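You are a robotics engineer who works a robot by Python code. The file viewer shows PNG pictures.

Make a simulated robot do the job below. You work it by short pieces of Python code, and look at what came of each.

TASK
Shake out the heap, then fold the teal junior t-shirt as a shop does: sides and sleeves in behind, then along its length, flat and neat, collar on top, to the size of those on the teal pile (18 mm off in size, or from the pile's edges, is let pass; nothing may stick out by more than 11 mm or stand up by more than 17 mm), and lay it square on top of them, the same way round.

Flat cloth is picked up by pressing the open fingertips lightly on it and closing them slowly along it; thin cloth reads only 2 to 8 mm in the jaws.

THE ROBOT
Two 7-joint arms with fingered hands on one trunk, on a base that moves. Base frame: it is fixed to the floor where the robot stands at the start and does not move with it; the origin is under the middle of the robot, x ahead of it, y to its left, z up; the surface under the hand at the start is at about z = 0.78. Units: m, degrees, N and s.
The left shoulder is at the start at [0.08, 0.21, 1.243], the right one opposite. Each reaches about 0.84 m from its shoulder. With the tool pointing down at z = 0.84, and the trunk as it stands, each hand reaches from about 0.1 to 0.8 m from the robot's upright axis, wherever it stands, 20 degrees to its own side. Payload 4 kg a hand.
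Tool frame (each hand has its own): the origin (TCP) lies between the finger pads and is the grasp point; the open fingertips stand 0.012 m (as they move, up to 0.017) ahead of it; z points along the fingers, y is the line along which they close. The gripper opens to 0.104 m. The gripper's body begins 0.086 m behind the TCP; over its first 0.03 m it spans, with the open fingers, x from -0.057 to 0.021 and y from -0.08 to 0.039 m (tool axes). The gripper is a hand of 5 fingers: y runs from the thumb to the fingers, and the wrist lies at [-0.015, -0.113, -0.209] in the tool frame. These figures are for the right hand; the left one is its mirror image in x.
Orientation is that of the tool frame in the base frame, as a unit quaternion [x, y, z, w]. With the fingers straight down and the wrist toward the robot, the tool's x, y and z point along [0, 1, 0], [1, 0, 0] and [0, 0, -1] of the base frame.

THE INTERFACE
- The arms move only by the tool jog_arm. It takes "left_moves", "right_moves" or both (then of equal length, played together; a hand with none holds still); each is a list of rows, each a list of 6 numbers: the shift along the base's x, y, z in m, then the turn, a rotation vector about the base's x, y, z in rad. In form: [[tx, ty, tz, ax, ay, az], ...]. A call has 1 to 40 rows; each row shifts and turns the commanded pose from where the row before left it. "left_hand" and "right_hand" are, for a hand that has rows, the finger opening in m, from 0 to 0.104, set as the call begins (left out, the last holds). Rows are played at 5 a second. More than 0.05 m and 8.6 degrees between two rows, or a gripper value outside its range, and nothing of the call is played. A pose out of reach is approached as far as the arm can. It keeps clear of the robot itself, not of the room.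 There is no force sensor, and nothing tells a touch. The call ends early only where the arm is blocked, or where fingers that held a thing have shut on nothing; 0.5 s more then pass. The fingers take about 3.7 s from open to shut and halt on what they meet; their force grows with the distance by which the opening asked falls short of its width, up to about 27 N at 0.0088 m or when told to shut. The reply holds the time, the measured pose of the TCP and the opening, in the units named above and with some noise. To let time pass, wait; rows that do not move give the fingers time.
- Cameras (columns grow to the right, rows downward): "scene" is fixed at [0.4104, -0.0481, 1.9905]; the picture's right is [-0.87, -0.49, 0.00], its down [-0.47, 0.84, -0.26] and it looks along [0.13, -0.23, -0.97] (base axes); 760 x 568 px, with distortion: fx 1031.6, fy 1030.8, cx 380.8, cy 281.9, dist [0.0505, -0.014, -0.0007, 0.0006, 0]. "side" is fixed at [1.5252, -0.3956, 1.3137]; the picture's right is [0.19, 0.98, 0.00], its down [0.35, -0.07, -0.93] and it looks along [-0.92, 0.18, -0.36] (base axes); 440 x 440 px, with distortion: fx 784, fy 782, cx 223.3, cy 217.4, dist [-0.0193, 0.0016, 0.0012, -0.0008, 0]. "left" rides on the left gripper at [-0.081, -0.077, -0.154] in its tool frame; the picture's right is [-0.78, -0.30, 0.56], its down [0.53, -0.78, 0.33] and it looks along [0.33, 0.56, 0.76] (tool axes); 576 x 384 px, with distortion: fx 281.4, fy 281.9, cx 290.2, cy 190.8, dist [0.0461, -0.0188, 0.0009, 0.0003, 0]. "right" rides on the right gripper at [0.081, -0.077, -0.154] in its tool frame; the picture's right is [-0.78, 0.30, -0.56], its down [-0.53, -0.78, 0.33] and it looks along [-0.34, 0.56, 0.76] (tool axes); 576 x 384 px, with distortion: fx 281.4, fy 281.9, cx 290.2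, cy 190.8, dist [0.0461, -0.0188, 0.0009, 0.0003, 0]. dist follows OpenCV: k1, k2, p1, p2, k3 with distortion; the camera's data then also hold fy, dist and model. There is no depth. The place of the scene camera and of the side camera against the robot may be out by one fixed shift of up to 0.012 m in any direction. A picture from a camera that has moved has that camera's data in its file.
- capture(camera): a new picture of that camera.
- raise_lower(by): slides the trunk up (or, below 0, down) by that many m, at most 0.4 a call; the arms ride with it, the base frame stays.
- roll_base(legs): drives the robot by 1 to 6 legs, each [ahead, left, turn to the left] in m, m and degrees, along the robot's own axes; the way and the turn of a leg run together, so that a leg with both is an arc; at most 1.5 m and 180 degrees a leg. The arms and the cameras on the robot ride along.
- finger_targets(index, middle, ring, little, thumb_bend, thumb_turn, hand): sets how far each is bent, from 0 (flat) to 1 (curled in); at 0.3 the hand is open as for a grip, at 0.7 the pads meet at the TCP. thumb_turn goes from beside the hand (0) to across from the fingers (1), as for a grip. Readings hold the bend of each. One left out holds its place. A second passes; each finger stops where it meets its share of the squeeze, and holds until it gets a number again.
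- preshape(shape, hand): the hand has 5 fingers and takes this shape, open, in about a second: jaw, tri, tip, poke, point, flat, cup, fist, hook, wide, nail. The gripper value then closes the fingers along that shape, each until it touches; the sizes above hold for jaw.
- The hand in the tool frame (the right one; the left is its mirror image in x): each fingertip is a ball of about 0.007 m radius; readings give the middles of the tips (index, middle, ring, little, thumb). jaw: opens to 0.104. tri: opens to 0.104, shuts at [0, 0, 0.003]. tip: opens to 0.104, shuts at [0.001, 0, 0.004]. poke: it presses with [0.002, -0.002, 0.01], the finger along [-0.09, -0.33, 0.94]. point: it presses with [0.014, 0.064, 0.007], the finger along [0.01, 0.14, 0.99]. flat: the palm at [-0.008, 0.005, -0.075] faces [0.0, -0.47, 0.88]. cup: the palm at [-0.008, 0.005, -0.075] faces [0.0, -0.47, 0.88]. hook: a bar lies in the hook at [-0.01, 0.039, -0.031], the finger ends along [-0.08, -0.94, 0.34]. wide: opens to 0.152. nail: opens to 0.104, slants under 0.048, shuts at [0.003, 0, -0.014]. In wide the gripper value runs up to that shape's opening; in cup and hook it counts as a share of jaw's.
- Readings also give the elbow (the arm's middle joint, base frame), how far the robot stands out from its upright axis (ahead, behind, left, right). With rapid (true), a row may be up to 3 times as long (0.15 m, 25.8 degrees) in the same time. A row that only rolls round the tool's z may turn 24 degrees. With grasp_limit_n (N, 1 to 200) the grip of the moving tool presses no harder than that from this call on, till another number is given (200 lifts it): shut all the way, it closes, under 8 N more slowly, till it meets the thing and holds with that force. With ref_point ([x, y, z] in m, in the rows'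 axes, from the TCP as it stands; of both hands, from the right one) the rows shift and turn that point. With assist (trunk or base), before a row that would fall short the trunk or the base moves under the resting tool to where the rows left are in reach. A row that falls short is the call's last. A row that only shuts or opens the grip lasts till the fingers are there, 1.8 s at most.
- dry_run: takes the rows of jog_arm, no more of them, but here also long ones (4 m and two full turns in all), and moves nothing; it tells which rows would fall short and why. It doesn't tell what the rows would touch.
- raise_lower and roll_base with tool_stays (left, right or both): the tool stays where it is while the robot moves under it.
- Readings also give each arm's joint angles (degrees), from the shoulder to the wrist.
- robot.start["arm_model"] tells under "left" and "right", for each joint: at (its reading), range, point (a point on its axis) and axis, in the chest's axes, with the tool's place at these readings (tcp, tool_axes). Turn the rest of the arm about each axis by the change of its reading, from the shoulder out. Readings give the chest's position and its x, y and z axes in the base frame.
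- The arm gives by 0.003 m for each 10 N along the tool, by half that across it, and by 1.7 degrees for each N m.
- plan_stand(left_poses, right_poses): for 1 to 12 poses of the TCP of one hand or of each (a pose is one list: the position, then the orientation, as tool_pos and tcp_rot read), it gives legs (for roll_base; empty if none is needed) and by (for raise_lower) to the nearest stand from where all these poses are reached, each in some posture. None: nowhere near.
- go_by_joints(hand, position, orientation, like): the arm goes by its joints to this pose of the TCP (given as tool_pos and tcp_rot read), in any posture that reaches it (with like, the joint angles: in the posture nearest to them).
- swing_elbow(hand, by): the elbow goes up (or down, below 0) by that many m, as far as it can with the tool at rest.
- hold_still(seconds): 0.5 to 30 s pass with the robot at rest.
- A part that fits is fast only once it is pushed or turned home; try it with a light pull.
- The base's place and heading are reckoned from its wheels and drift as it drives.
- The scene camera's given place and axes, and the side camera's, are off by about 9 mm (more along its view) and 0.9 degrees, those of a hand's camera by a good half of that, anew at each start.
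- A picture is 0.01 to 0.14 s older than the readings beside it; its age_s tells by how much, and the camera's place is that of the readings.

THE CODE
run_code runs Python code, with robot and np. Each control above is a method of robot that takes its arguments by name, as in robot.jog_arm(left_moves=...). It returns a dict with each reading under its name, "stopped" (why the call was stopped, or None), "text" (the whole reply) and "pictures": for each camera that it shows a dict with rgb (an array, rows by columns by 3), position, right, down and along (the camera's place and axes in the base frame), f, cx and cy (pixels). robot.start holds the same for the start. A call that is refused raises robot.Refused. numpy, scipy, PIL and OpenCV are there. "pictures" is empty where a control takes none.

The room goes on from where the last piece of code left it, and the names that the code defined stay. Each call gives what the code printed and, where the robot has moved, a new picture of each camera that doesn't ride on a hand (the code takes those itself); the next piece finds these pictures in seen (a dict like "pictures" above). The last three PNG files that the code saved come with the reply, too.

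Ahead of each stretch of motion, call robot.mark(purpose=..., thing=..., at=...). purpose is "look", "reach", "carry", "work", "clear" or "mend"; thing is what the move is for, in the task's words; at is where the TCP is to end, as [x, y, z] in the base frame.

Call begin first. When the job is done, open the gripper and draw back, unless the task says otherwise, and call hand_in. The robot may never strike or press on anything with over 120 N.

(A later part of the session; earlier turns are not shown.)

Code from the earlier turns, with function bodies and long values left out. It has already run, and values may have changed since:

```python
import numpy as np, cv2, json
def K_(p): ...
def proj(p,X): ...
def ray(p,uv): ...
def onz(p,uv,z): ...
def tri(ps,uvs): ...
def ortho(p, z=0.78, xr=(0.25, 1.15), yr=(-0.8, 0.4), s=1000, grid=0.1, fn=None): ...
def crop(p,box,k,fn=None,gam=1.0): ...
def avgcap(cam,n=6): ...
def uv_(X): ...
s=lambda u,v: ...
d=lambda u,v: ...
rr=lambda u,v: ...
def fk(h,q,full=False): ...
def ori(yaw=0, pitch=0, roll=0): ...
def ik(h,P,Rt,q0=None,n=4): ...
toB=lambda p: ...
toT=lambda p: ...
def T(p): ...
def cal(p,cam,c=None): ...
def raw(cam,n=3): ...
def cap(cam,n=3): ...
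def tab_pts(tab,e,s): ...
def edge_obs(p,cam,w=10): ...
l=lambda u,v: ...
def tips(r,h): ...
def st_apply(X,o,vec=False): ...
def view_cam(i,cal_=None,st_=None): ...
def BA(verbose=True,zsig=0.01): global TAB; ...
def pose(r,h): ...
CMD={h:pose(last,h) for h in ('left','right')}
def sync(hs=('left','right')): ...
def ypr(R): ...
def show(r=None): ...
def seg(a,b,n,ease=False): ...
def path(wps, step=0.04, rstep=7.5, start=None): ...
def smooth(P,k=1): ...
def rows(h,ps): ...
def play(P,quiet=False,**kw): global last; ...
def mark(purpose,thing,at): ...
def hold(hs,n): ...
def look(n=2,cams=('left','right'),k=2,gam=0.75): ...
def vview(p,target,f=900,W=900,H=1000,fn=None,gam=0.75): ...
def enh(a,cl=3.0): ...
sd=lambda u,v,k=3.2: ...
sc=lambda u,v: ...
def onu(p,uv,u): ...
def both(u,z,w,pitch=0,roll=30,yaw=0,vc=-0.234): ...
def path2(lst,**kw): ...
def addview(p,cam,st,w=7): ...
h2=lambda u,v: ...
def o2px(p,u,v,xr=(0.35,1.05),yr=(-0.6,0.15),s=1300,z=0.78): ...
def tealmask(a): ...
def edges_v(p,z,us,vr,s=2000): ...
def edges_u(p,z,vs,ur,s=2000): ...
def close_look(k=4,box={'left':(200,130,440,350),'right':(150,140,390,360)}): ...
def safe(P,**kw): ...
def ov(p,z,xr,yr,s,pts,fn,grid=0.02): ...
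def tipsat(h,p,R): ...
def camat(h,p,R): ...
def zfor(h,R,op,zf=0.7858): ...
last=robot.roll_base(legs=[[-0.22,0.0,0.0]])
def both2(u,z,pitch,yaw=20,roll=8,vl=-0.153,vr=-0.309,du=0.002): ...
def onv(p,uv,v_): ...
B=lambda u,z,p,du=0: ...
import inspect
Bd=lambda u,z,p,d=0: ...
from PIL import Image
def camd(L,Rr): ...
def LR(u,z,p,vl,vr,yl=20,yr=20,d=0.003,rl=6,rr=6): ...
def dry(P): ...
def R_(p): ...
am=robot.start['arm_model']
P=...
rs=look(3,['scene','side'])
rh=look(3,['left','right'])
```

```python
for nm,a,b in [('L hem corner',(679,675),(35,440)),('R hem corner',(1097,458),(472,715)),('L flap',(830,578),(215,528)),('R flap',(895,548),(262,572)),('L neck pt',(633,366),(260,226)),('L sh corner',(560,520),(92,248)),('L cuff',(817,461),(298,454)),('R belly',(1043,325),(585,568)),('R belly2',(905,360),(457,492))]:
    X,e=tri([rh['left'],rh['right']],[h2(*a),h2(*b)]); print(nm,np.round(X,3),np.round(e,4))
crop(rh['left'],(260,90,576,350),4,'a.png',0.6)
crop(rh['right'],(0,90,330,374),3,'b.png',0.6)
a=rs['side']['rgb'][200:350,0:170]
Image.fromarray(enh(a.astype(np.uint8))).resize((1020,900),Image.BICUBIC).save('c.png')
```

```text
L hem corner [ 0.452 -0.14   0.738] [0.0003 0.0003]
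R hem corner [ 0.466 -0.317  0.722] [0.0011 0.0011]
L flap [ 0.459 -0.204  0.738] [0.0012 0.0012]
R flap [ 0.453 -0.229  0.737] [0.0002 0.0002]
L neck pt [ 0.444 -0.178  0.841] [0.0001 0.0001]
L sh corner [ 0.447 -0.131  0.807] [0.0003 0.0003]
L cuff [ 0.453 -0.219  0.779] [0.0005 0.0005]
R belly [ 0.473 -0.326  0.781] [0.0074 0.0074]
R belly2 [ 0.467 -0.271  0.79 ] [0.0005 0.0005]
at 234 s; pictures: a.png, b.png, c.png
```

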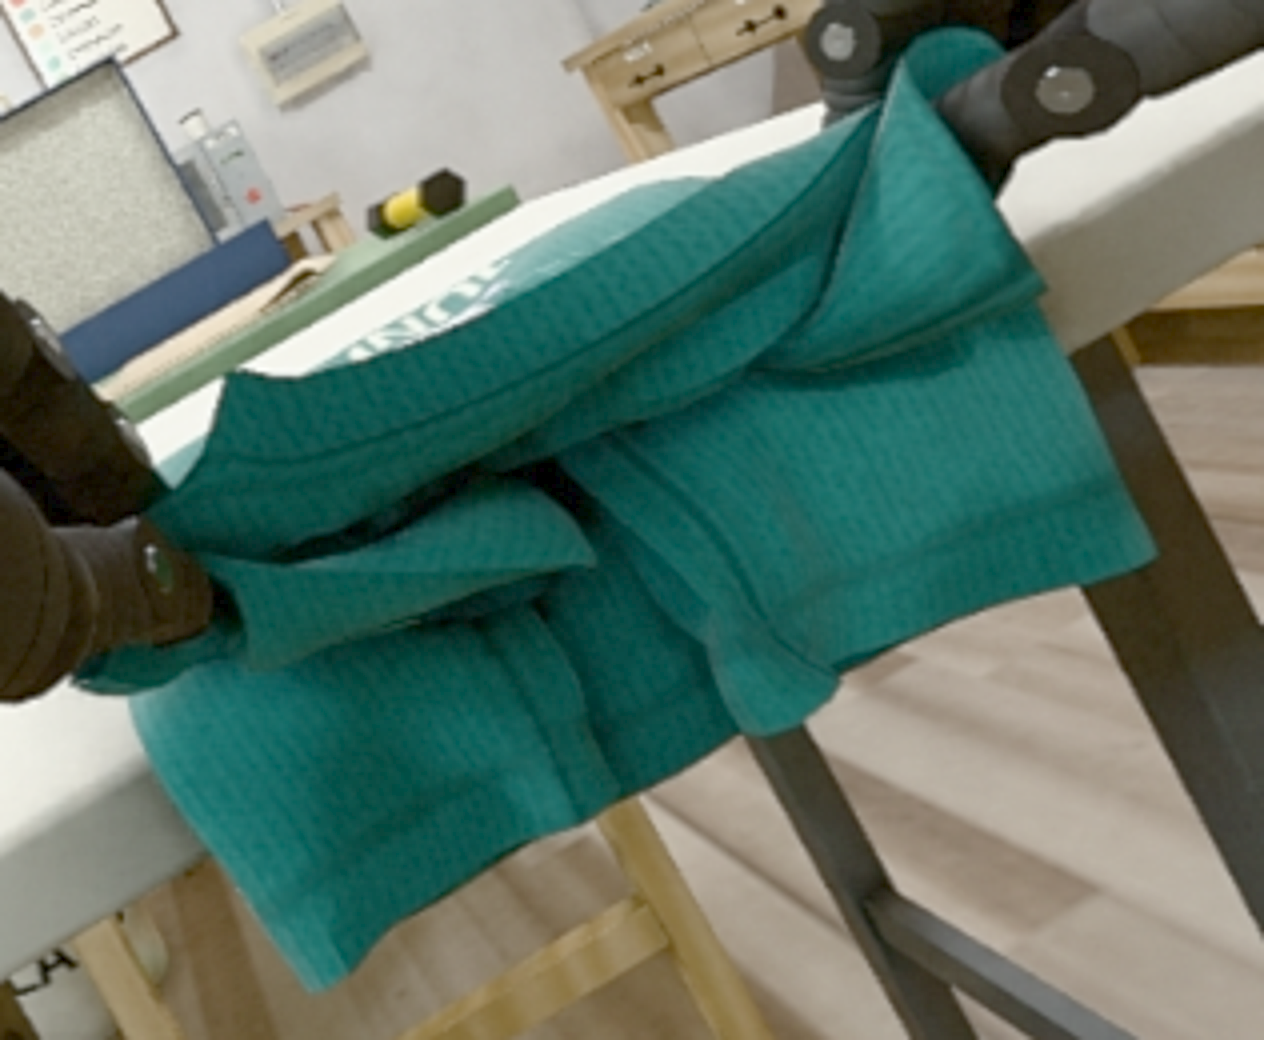

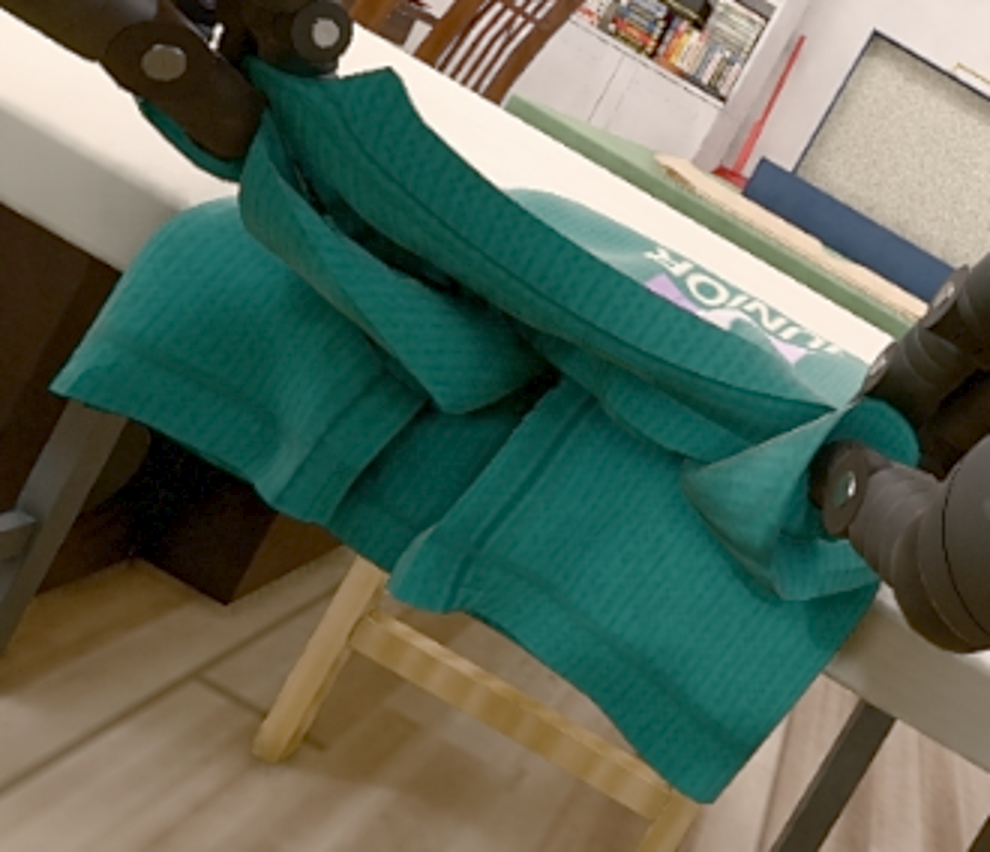

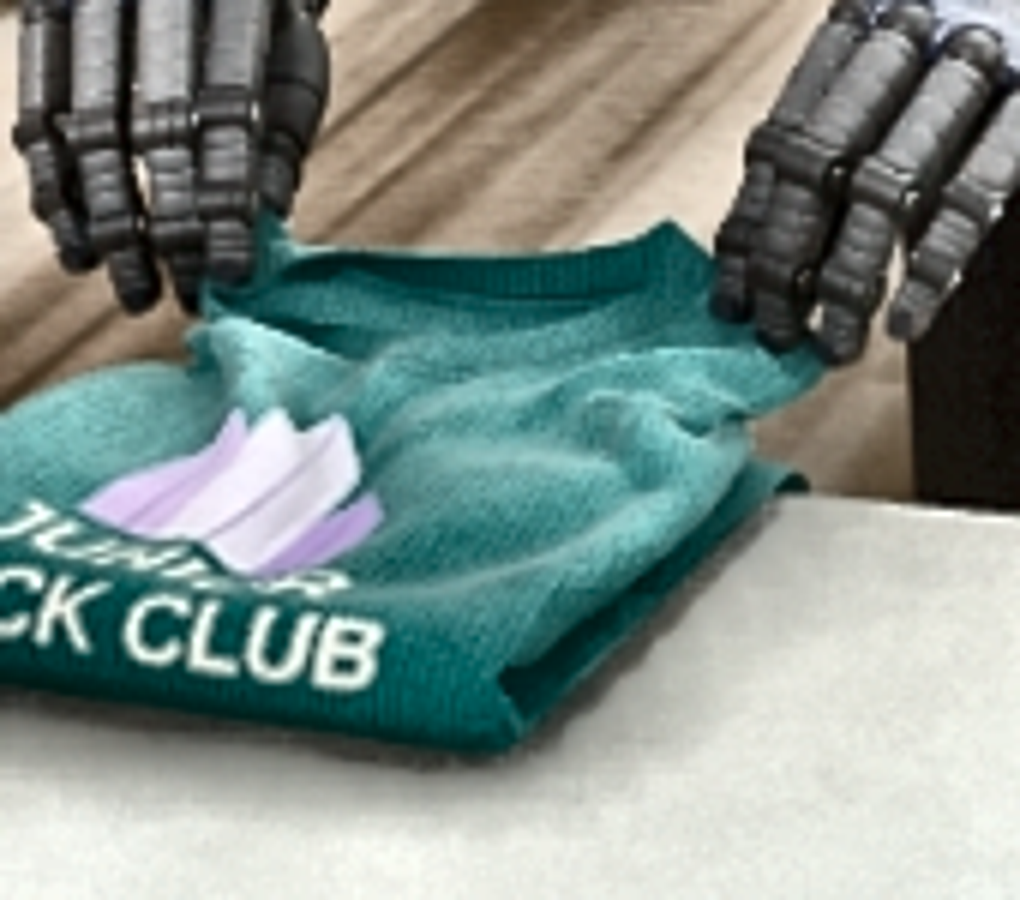

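```python
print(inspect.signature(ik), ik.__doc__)
def thumb_pose(h,tip,pitch,yaw=20,roll=6,ty=-0.06,tz=0.002):
    s=-1 if h=='left' else 1
    R=ori(s*yaw,pitch,s*roll)
    return (np.array(tip)-R@np.array([0,ty,tz]),R)
vL,vR=-0.155,-0.302
def TP(l,r,pitch,**k): return (thumb_pose('left',(l[0],vL,l[1]),pitch,**k),thumb_pose('right',(r[0],vR,r[1]),pitch,**k))
seq=[LR(0.425,0.815,60,-0.150,-0.310),TP((0.41,0.735),(0.41,0.73),72),TP((0.44,0.715),(0.45,0.703),82),TP((0.482,0.722),(0.494,0.706),85),TP((0.463,0.746),(0.462,0.736),82),TP((0.448,0.777),(0.441,0.777),75)]
P=path2(seq,step=0.03)
print(len(P['left'])); print(dry(P)[:1500])
for s in seq: print(np.round(s[0][0],3),np.round(s[1][0],3))
```

```text
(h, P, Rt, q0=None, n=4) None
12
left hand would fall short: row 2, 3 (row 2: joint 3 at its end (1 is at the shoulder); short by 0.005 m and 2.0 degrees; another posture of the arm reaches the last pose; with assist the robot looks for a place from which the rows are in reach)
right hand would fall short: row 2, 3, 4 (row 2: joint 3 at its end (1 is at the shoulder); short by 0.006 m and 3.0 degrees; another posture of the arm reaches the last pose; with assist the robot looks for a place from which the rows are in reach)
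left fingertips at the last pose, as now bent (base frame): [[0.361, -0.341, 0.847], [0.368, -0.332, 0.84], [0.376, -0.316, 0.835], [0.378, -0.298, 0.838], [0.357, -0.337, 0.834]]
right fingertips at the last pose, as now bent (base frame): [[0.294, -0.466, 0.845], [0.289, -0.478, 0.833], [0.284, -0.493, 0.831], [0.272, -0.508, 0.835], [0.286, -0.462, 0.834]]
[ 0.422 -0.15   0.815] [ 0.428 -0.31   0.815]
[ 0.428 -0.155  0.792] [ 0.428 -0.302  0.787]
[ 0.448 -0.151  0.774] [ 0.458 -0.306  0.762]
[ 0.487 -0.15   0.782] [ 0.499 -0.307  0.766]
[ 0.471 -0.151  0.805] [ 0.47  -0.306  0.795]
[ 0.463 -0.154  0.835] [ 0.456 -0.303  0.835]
at 238 s; pictures: scene, side
```

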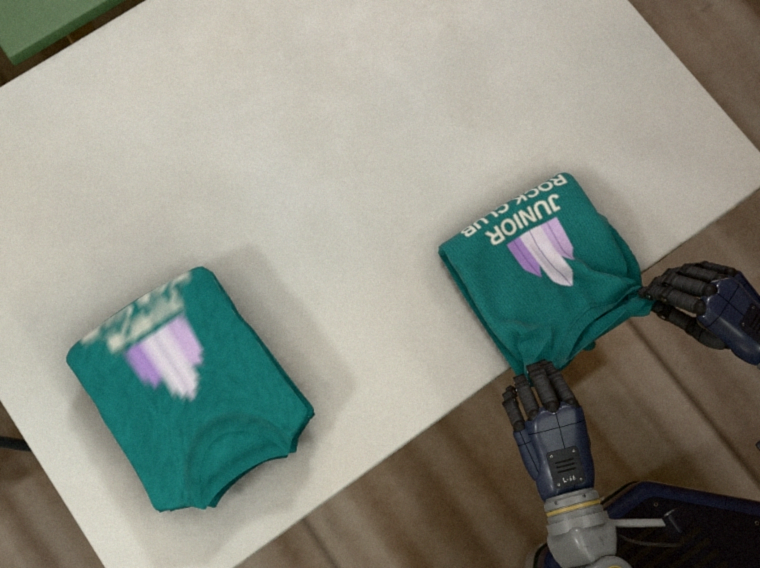

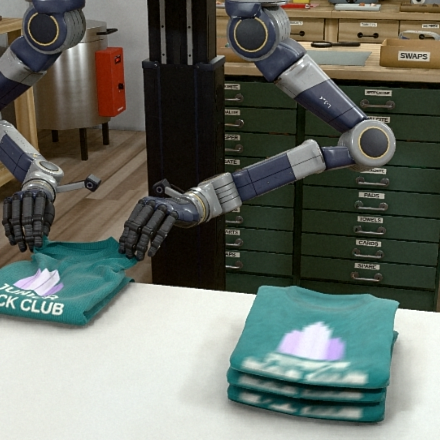

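```python
pre=TP((0.436,0.716),(0.440,0.704),82)
seqA=[LR(0.443,0.810,55,-0.150,-0.310)]
seqB=[LR(0.442,0.805,62,-0.150,-0.309),TP((0.424,0.732),(0.426,0.727),73),pre]
PA=path2(seqA,step=0.0008)
n0=len(PA['left']); print(n0)
PB=path({'left':[s[0] for s in seqB],'right':[s[1] for s in seqB]},step=0.008,rstep=2.5,start={'left':PA['left'][-1],'right':PA['right'][-1]})
P={h:PA[h]+PB[h] for h in PA}
print(len(P['left'])); t=dry(P); print(t[:700])
```

```text
7
19
every row is in reach
left fingertips at the last pose, as now bent (base frame): [[0.345, -0.33, 0.788], [0.352, -0.321, 0.781], [0.36, -0.305, 0.775], [0.362, -0.287, 0.777], [0.342, -0.327, 0.774]]
right fingertips at the last pose, as now bent (base frame): [[0.285, -0.465, 0.774], [0.281, -0.476, 0.762], [0.276, -0.492, 0.759], [0.263, -0.506, 0.762], [0.279, -0.461, 0.762]]
at 242 s; pictures: scene, side
```

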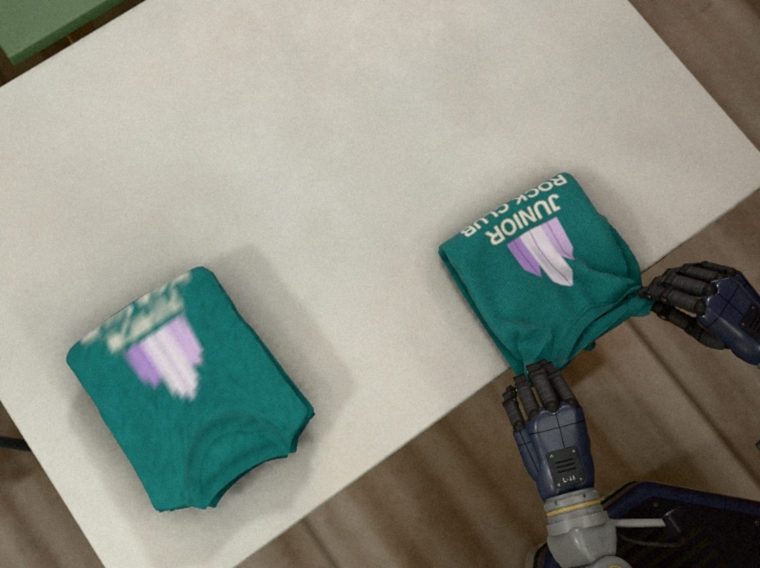

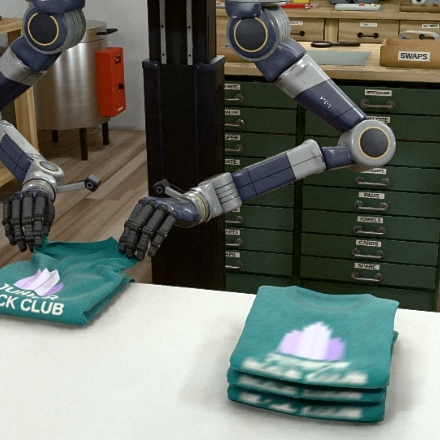

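```python
mark('reach','teal t-shirt: take hem and shoulders together',pre[0][0].tolist())
P1={h:P[h][:12] for h in P}; P2={h:P[h][12:] for h in P}
play(P1,left_hand=0.104,right_hand=0.104)
rs=look(3,['scene','side'])
rh=look(3,['left','right'])
ortho(rs['scene'],0.795,(0.36,0.72),(-0.42,-0.04),2600,0.02,'c.png')
```

```text
t 245.8 stopped None chest z 1.1321
  left [ 0.4413 -0.1514  0.7981] ypr [-20.1  66.4  -6.1] err [ 1.6  0.5 -0.8] open 0.0964 q [  79   38 -146   92 -107  -58  143] elb [0.09 0.18 0.91]
  right [ 0.4449 -0.3051  0.7955] ypr [20.2 66.4  5.8] err [ 0.8  1.3 -1.4] open 0.0991 q [  83   38 -146   91 -110  -57  145] elb [ 0.09 -0.63  0.91]
at 254 s; pictures: scene, side, a.png, b.png, c.png
```

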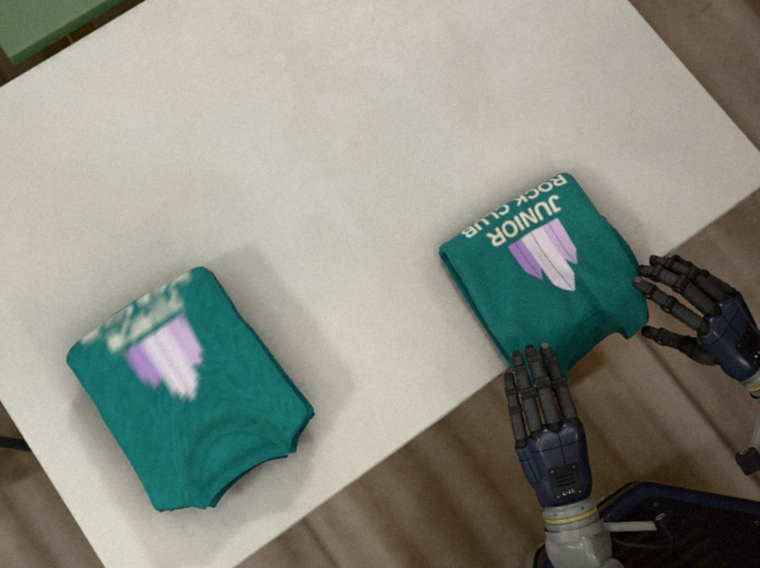

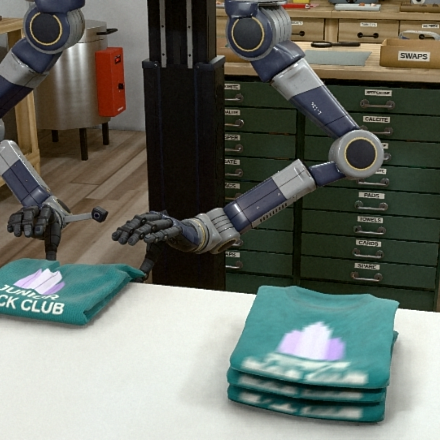

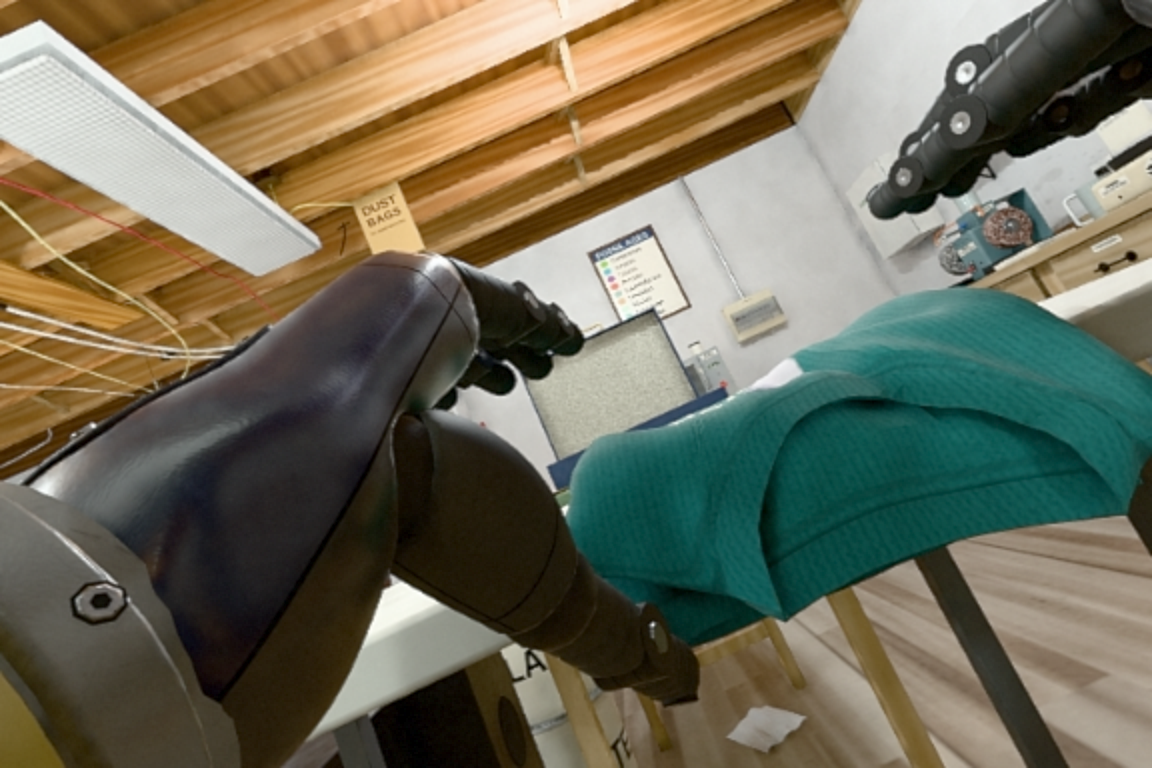

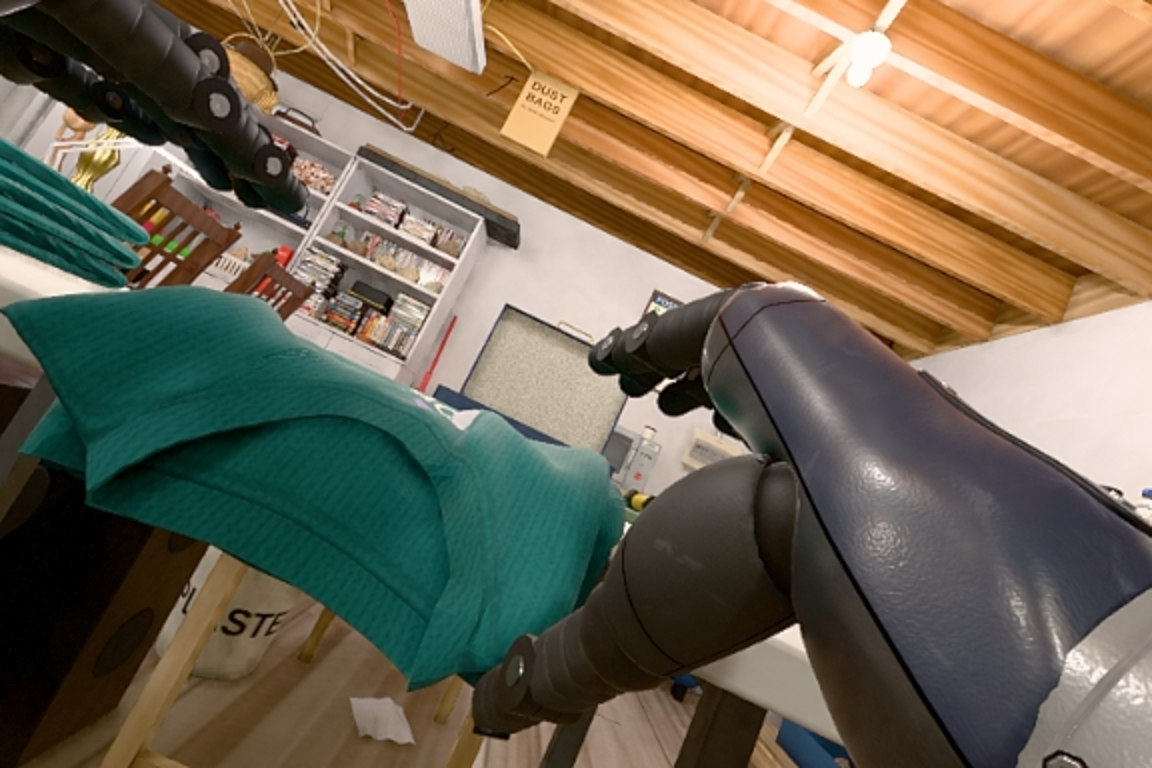

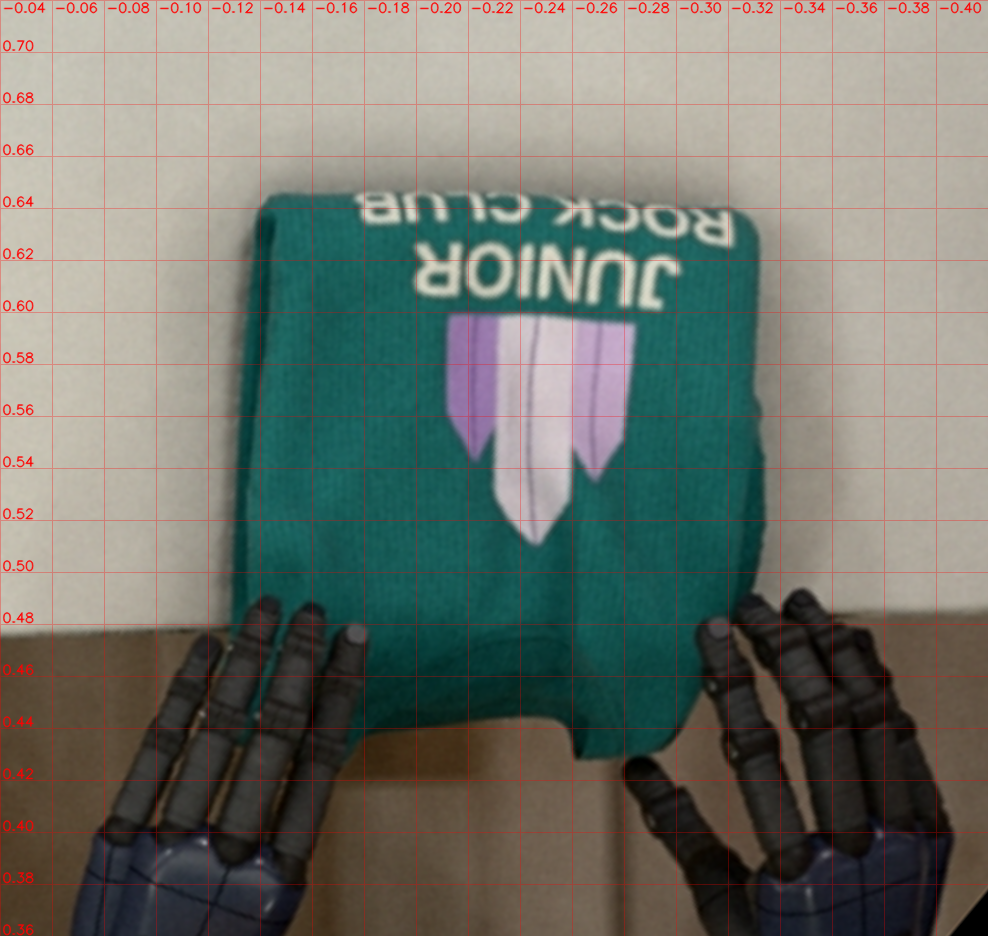

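```python
for nm,a,b in [('L neck',(785,622),(88,503)),('R neck',(1128,515),(408,692))]:
    X,e=tri([rh['left'],rh['right']],[h2(*a),h2(*b)]); print(nm,np.round(X,3),np.round(e,4))
X,e=tri([rs['scene'],rh['right']],[(628,338),h2(408,692)]); print('R neck (scene)',np.round(X,3),np.round(e,4))
X,e=tri([rs['side'],rh['right']],[(146,274),h2(2,308)]); print('L sh corner',np.round(X,3),np.round(e,4))
print('L hem corner',np.round(onv(rh['right'],h2(20,450),-0.14),3))
print(tips(last,'left').round(3)); print(tips(last,'right').round(3))
crop(rh['left'],(260,130,576,370),4,'a.png',0.55)
crop(rh['right'],(0,120,330,384),3,'b.png',0.55)
a=rs['side']['rgb'][200:350,0:170]
Image.fromarray(enh(a.astype(np.uint8))).resize((1020,900),Image.BICUBIC).save('c.png')
```

```text
L neck [ 0.427 -0.183  0.741] [0.0007 0.0007]
R neck [ 0.432 -0.284  0.729] [0.0008 0.0008]
R neck (scene) [ 0.431 -0.284  0.731] [0.0006 0.0006]
L sh corner [ 0.443 -0.12   0.777] [0.0008 0.0008]
L hem corner [[ 0.454 -0.14   0.738]]
[[ 0.465 -0.161  0.85 ]
 [ 0.472 -0.145  0.849]
 [ 0.475 -0.129  0.85 ]
 [ 0.463 -0.108  0.85 ]
 [ 0.418 -0.149  0.742]]
[[ 0.47  -0.295  0.848]
 [ 0.476 -0.311  0.847]
 [ 0.479 -0.328  0.846]
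 [ 0.467 -0.348  0.847]
 [ 0.421 -0.308  0.741]]
at 254 s; pictures: a.png, b.png, c.png
```

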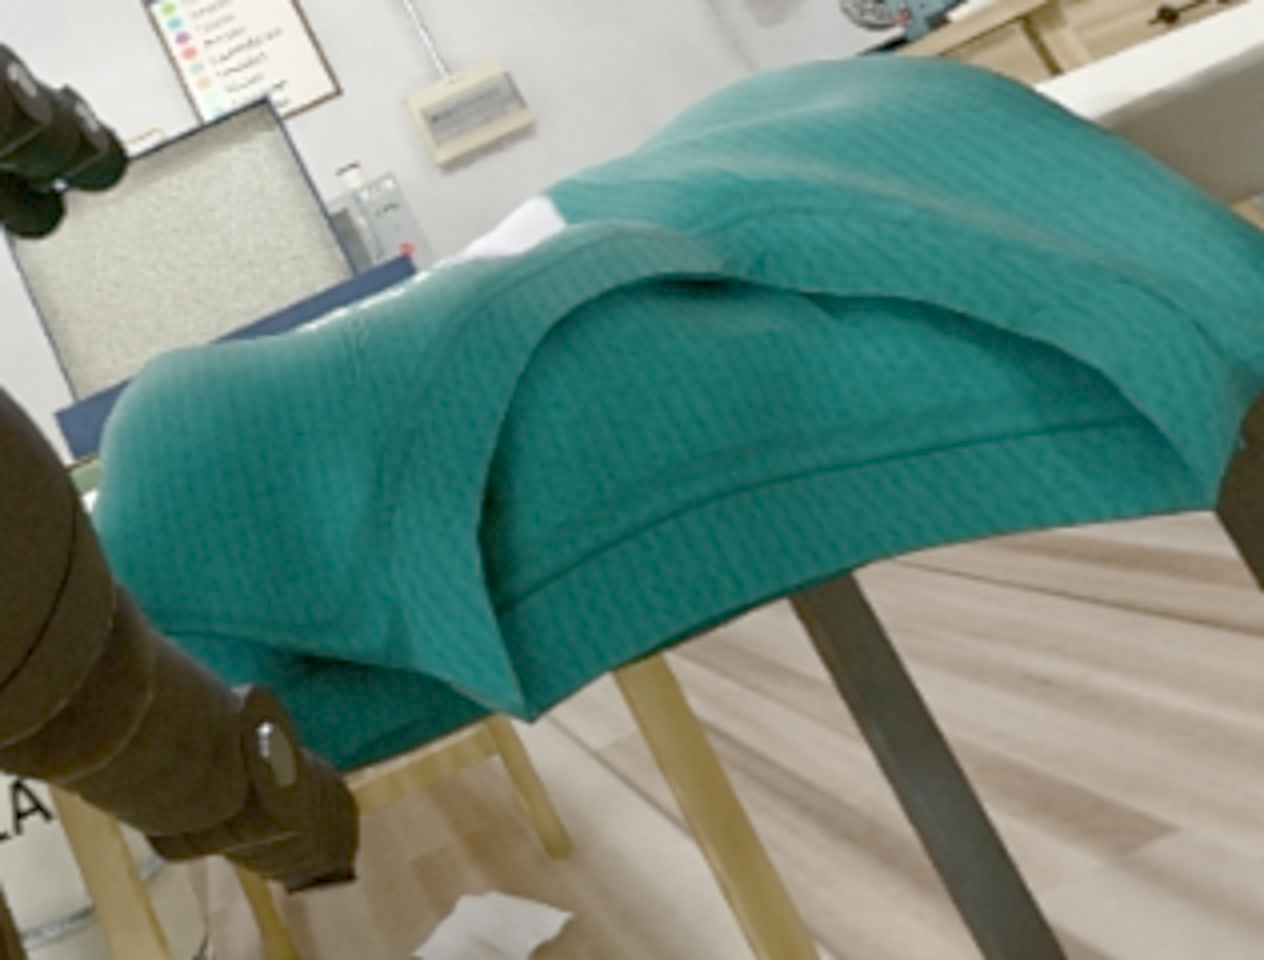

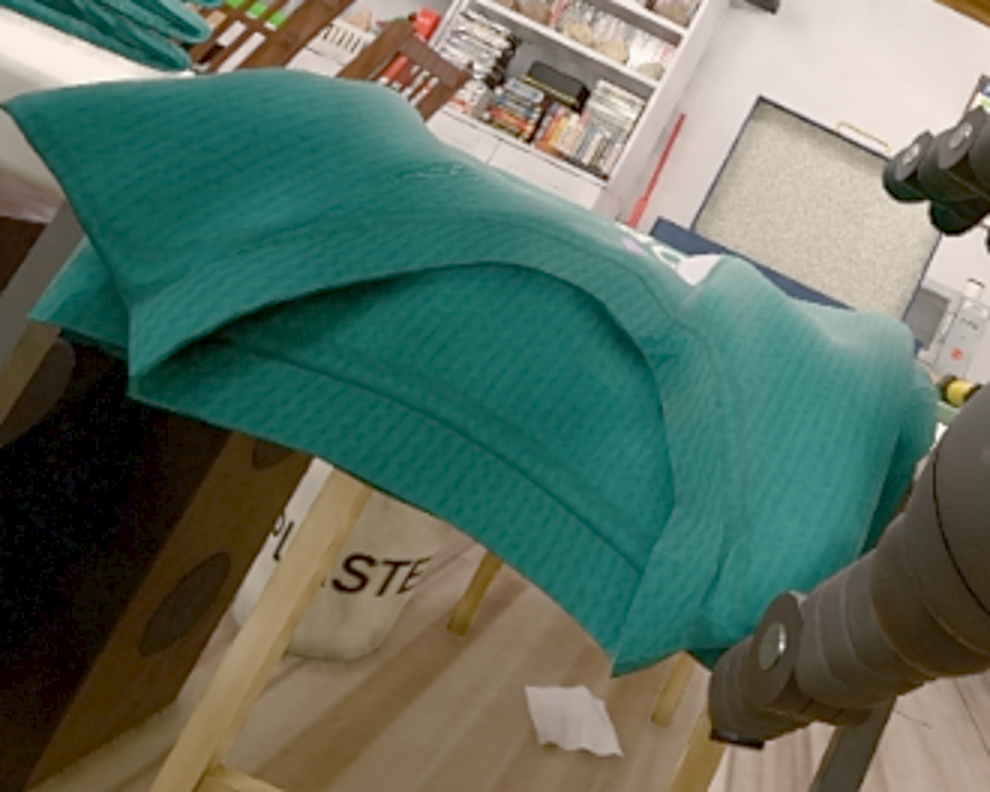

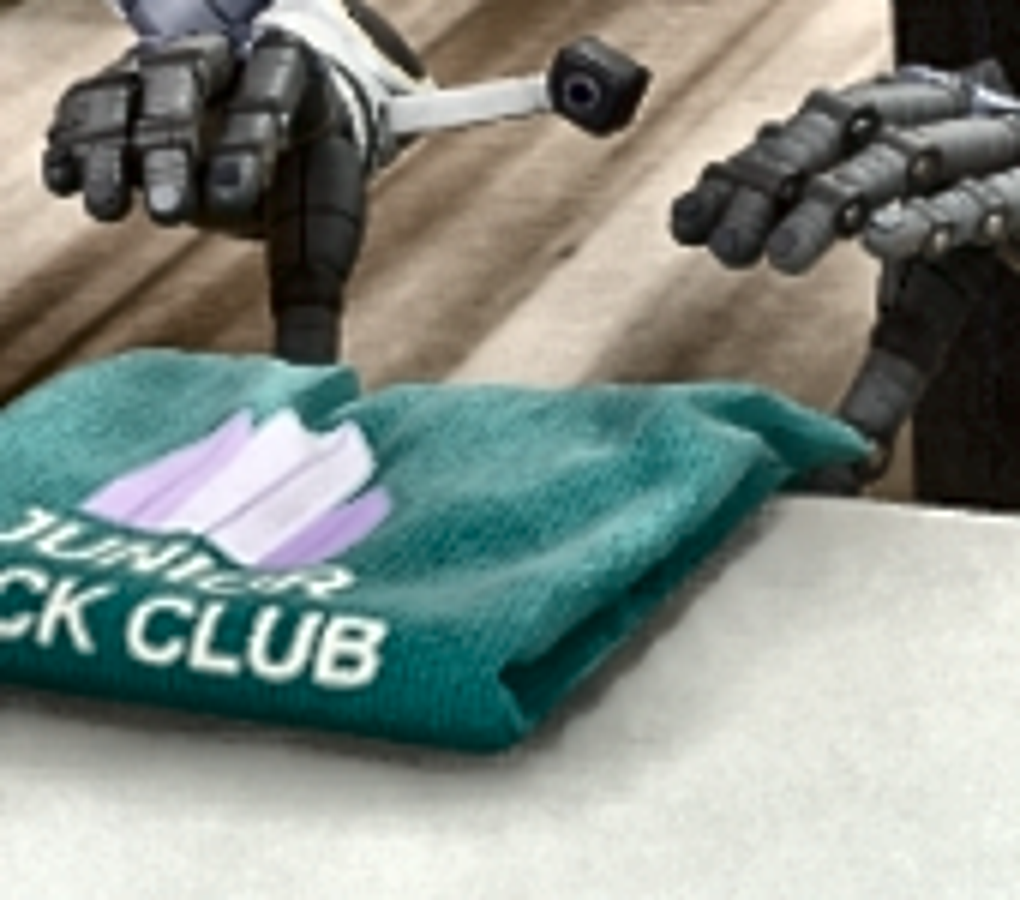

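```python
pR,RR=CMD['right']
cam=rh['right']
def in_tool(px,x=0.0):
    o=RR.T@(cam['position']-pR); d=RR.T@ray(cam,h2(*px))[0]
    t=(x-o[0])/d[0]; return o+t*d
for nm,px,x in [('IP disc',(518,668),0.008),('tip end top',(474,695),0.0),('tip end',(480,732),0.0),('IP top',(520,635),0.0),('shaft top',(580,605),0.0),('mcp top',(625,540),0.0),('base top',(700,467),0.0),('shaft bot',(620,700),0.0),('mcp bot',(700,665),0.0)]:
    print(nm,np.round(in_tool(px,x),3))
seq=[TP((0.419,0.718),(0.420,0.708),70),TP((0.445,0.713),(0.448,0.700),80),TP((0.480,0.717),(0.492,0.703),88)]
P=path2(seq,step=0.012,rstep=4)
print(len(P['left'])); print(dry(P)[:900])
```

```text
IP disc [ 0.008 -0.053 -0.014]
tip end top [ 0.    -0.059  0.022]
tip end [ 0.    -0.067  0.01 ]
IP top [ 0.    -0.042  0.007]
shaft top [ 0.    -0.034 -0.02 ]
mcp top [ 0.    -0.018 -0.032]
base top [ 0.    -0.001 -0.055]
shaft bot [ 0.    -0.055 -0.046]
mcp bot [ 0.    -0.047 -0.067]
10
every row is in reach
left fingertips at the last pose, as now bent (base frame): [[0.379, -0.343, 0.834], [0.392, -0.331, 0.833], [0.4, -0.317, 0.833], [0.398, -0.293, 0.827], [0.371, -0.343, 0.716]]
right fingertips at the last pose, as now bent (base frame): [[0.324, -0.487, 0.82], [0.324, -0.504, 0.819], [0.318, -0.521, 0.817], [0.3, -0.533, 0.812], [0.318, -0.48, 0.702]]
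at 256 s; pictures: scene, side
```

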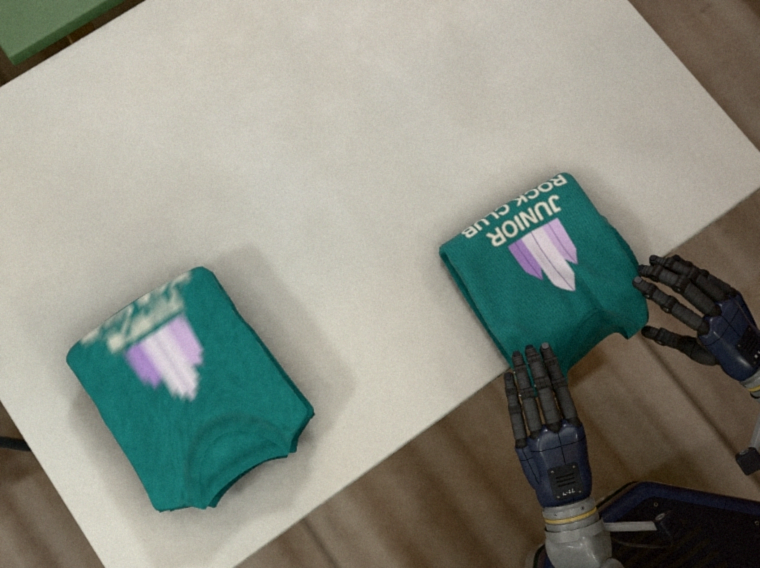

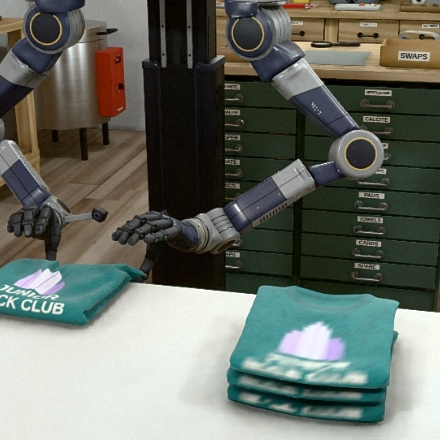

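```python
def shiftz(seq,dz): return [tuple((p+np.array([0,0,dz]),R) for p,R in s) for s in seq]
for pit in [100,106]:
  for dz in [0.035,0.10,0.16]:
    seq=[TP((0.425,0.712),(0.426,0.703),76),TP((0.445,0.712),(0.448,0.700),90),TP((0.480,0.717),(0.492,0.702),pit),TP((0.462,0.742),(0.460,0.730),pit-3),TP((0.448,0.765),(0.442,0.765),pit-12)]
    P=path2(shiftz(seq,dz),step=0.03,rstep=7)
    t=dry(P); print(pit,dz,len(P['left']),t.split('left fingertips')[0][:420])
```

```text
100 0.035 10 every row is in reach

100 0.1 11 every row is in reach

100 0.16 13 every row is in reach

106 0.035 11 every row is in reach

106 0.1 12 every row is in reach

106 0.16 14 every row is in reach
at 260 s; pictures: scene, side
```

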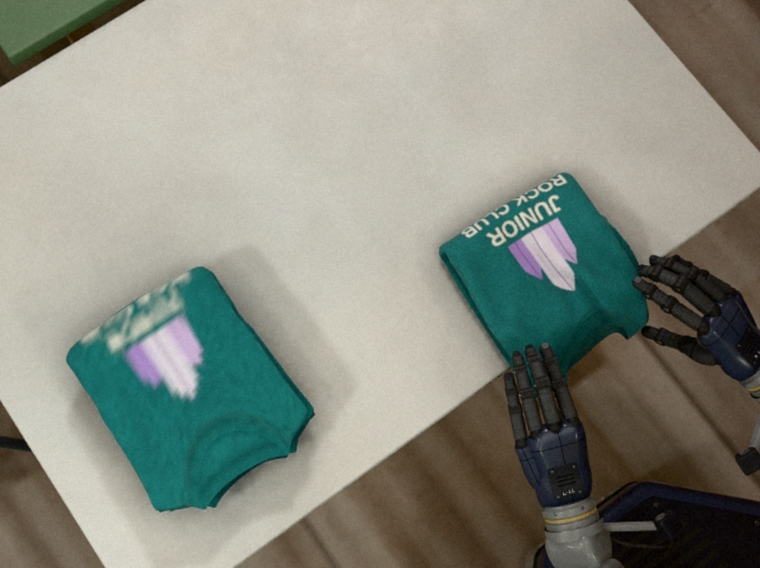

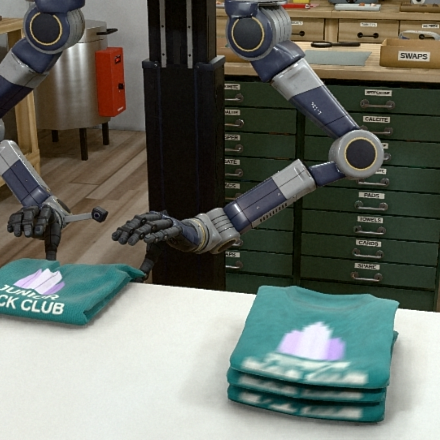

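```python
seq=[TP((0.421,0.715),(0.422,0.707),74),TP((0.440,0.711),(0.442,0.699),90),TP((0.464,0.714),(0.470,0.699),103)]
tail=[TP((0.482,0.717),(0.494,0.702),104),TP((0.462,0.742),(0.460,0.730),100)]
t=dry(path2(seq+tail,step=0.02,rstep=6)); print(t.split('left fingertips')[0][:500])
mark('reach','teal t-shirt: take hem and shoulders together',seq[-1][0][0].tolist())
if not t.startswith('every'):
    last=robot.raise_lower(by=-0.025); sync(); show()
P=path2(seq,step=0.014,rstep=4.5)
safe(P)
print(tips(last,'left').round(3)); print(tips(last,'right').round(3))
rs=look(3,['scene','side'])
rh=look(3,['left','right'],2,0.55)
a=rs['side']['rgb'][200:350,0:200]
Image.fromarray(enh(a.astype(np.uint8))).resize((1000,750),Image.BICUBIC).save('c.png')
```

```text
right hand would fall short: row 9, 10 (row 9: joint 6, 7 at its end (1 is at the shoulder); short by 0.006 m and 0.0 degrees; another posture of the arm reaches the last pose; with assist the robot looks for a place from which the rows are in reach)

t 263.3 stopped None chest z 1.1066
  left [ 0.4409 -0.1509  0.7736] ypr [-19.9  66.3  -6. ] err [0. 0. 0.] open 0.0964 q [  80   38 -146   92 -107  -58  143] elb [0.09 0.18 0.88]
  right [ 0.4446 -0.3052  0.7708] ypr [20.1 66.3  5.9] err [0. 0. 0.] open 0.0991 q [  83   38 -146   92 -110  -57  145] elb [ 0.09 -0.63  0.88]
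t 266.8 stopped None chest z 1.1071
  left [ 0.4518 -0.1446  0.7718] ypr [-20.  103.4  -5.7] err [ 0.3 -0.6  0.1] open 0.0964 q [  41   18 -103   43 -135 -101  170] elb [0.13 0.06 0.82]
  right [ 0.4581 -0.3127  0.7562] ypr [ 19.8 102.9   6. ] err [ 0.5  0.3 -0.5] open 0.0991 q [  36   19 -100   38 -132 -104  172] elb [ 0.14 -0.51  0.82]
[[ 0.441 -0.141  0.829]
 [ 0.448 -0.126  0.828]
 [ 0.45  -0.109  0.827]
 [ 0.439 -0.09   0.816]
 [ 0.464 -0.156  0.713]]
[[ 0.449 -0.316  0.814]
 [ 0.455 -0.332  0.813]
 [ 0.457 -0.349  0.81 ]
 [ 0.447 -0.367  0.8  ]
 [ 0.469 -0.302  0.698]]
at 274 s; pictures: scene, side, a.png, b.png, c.png
```

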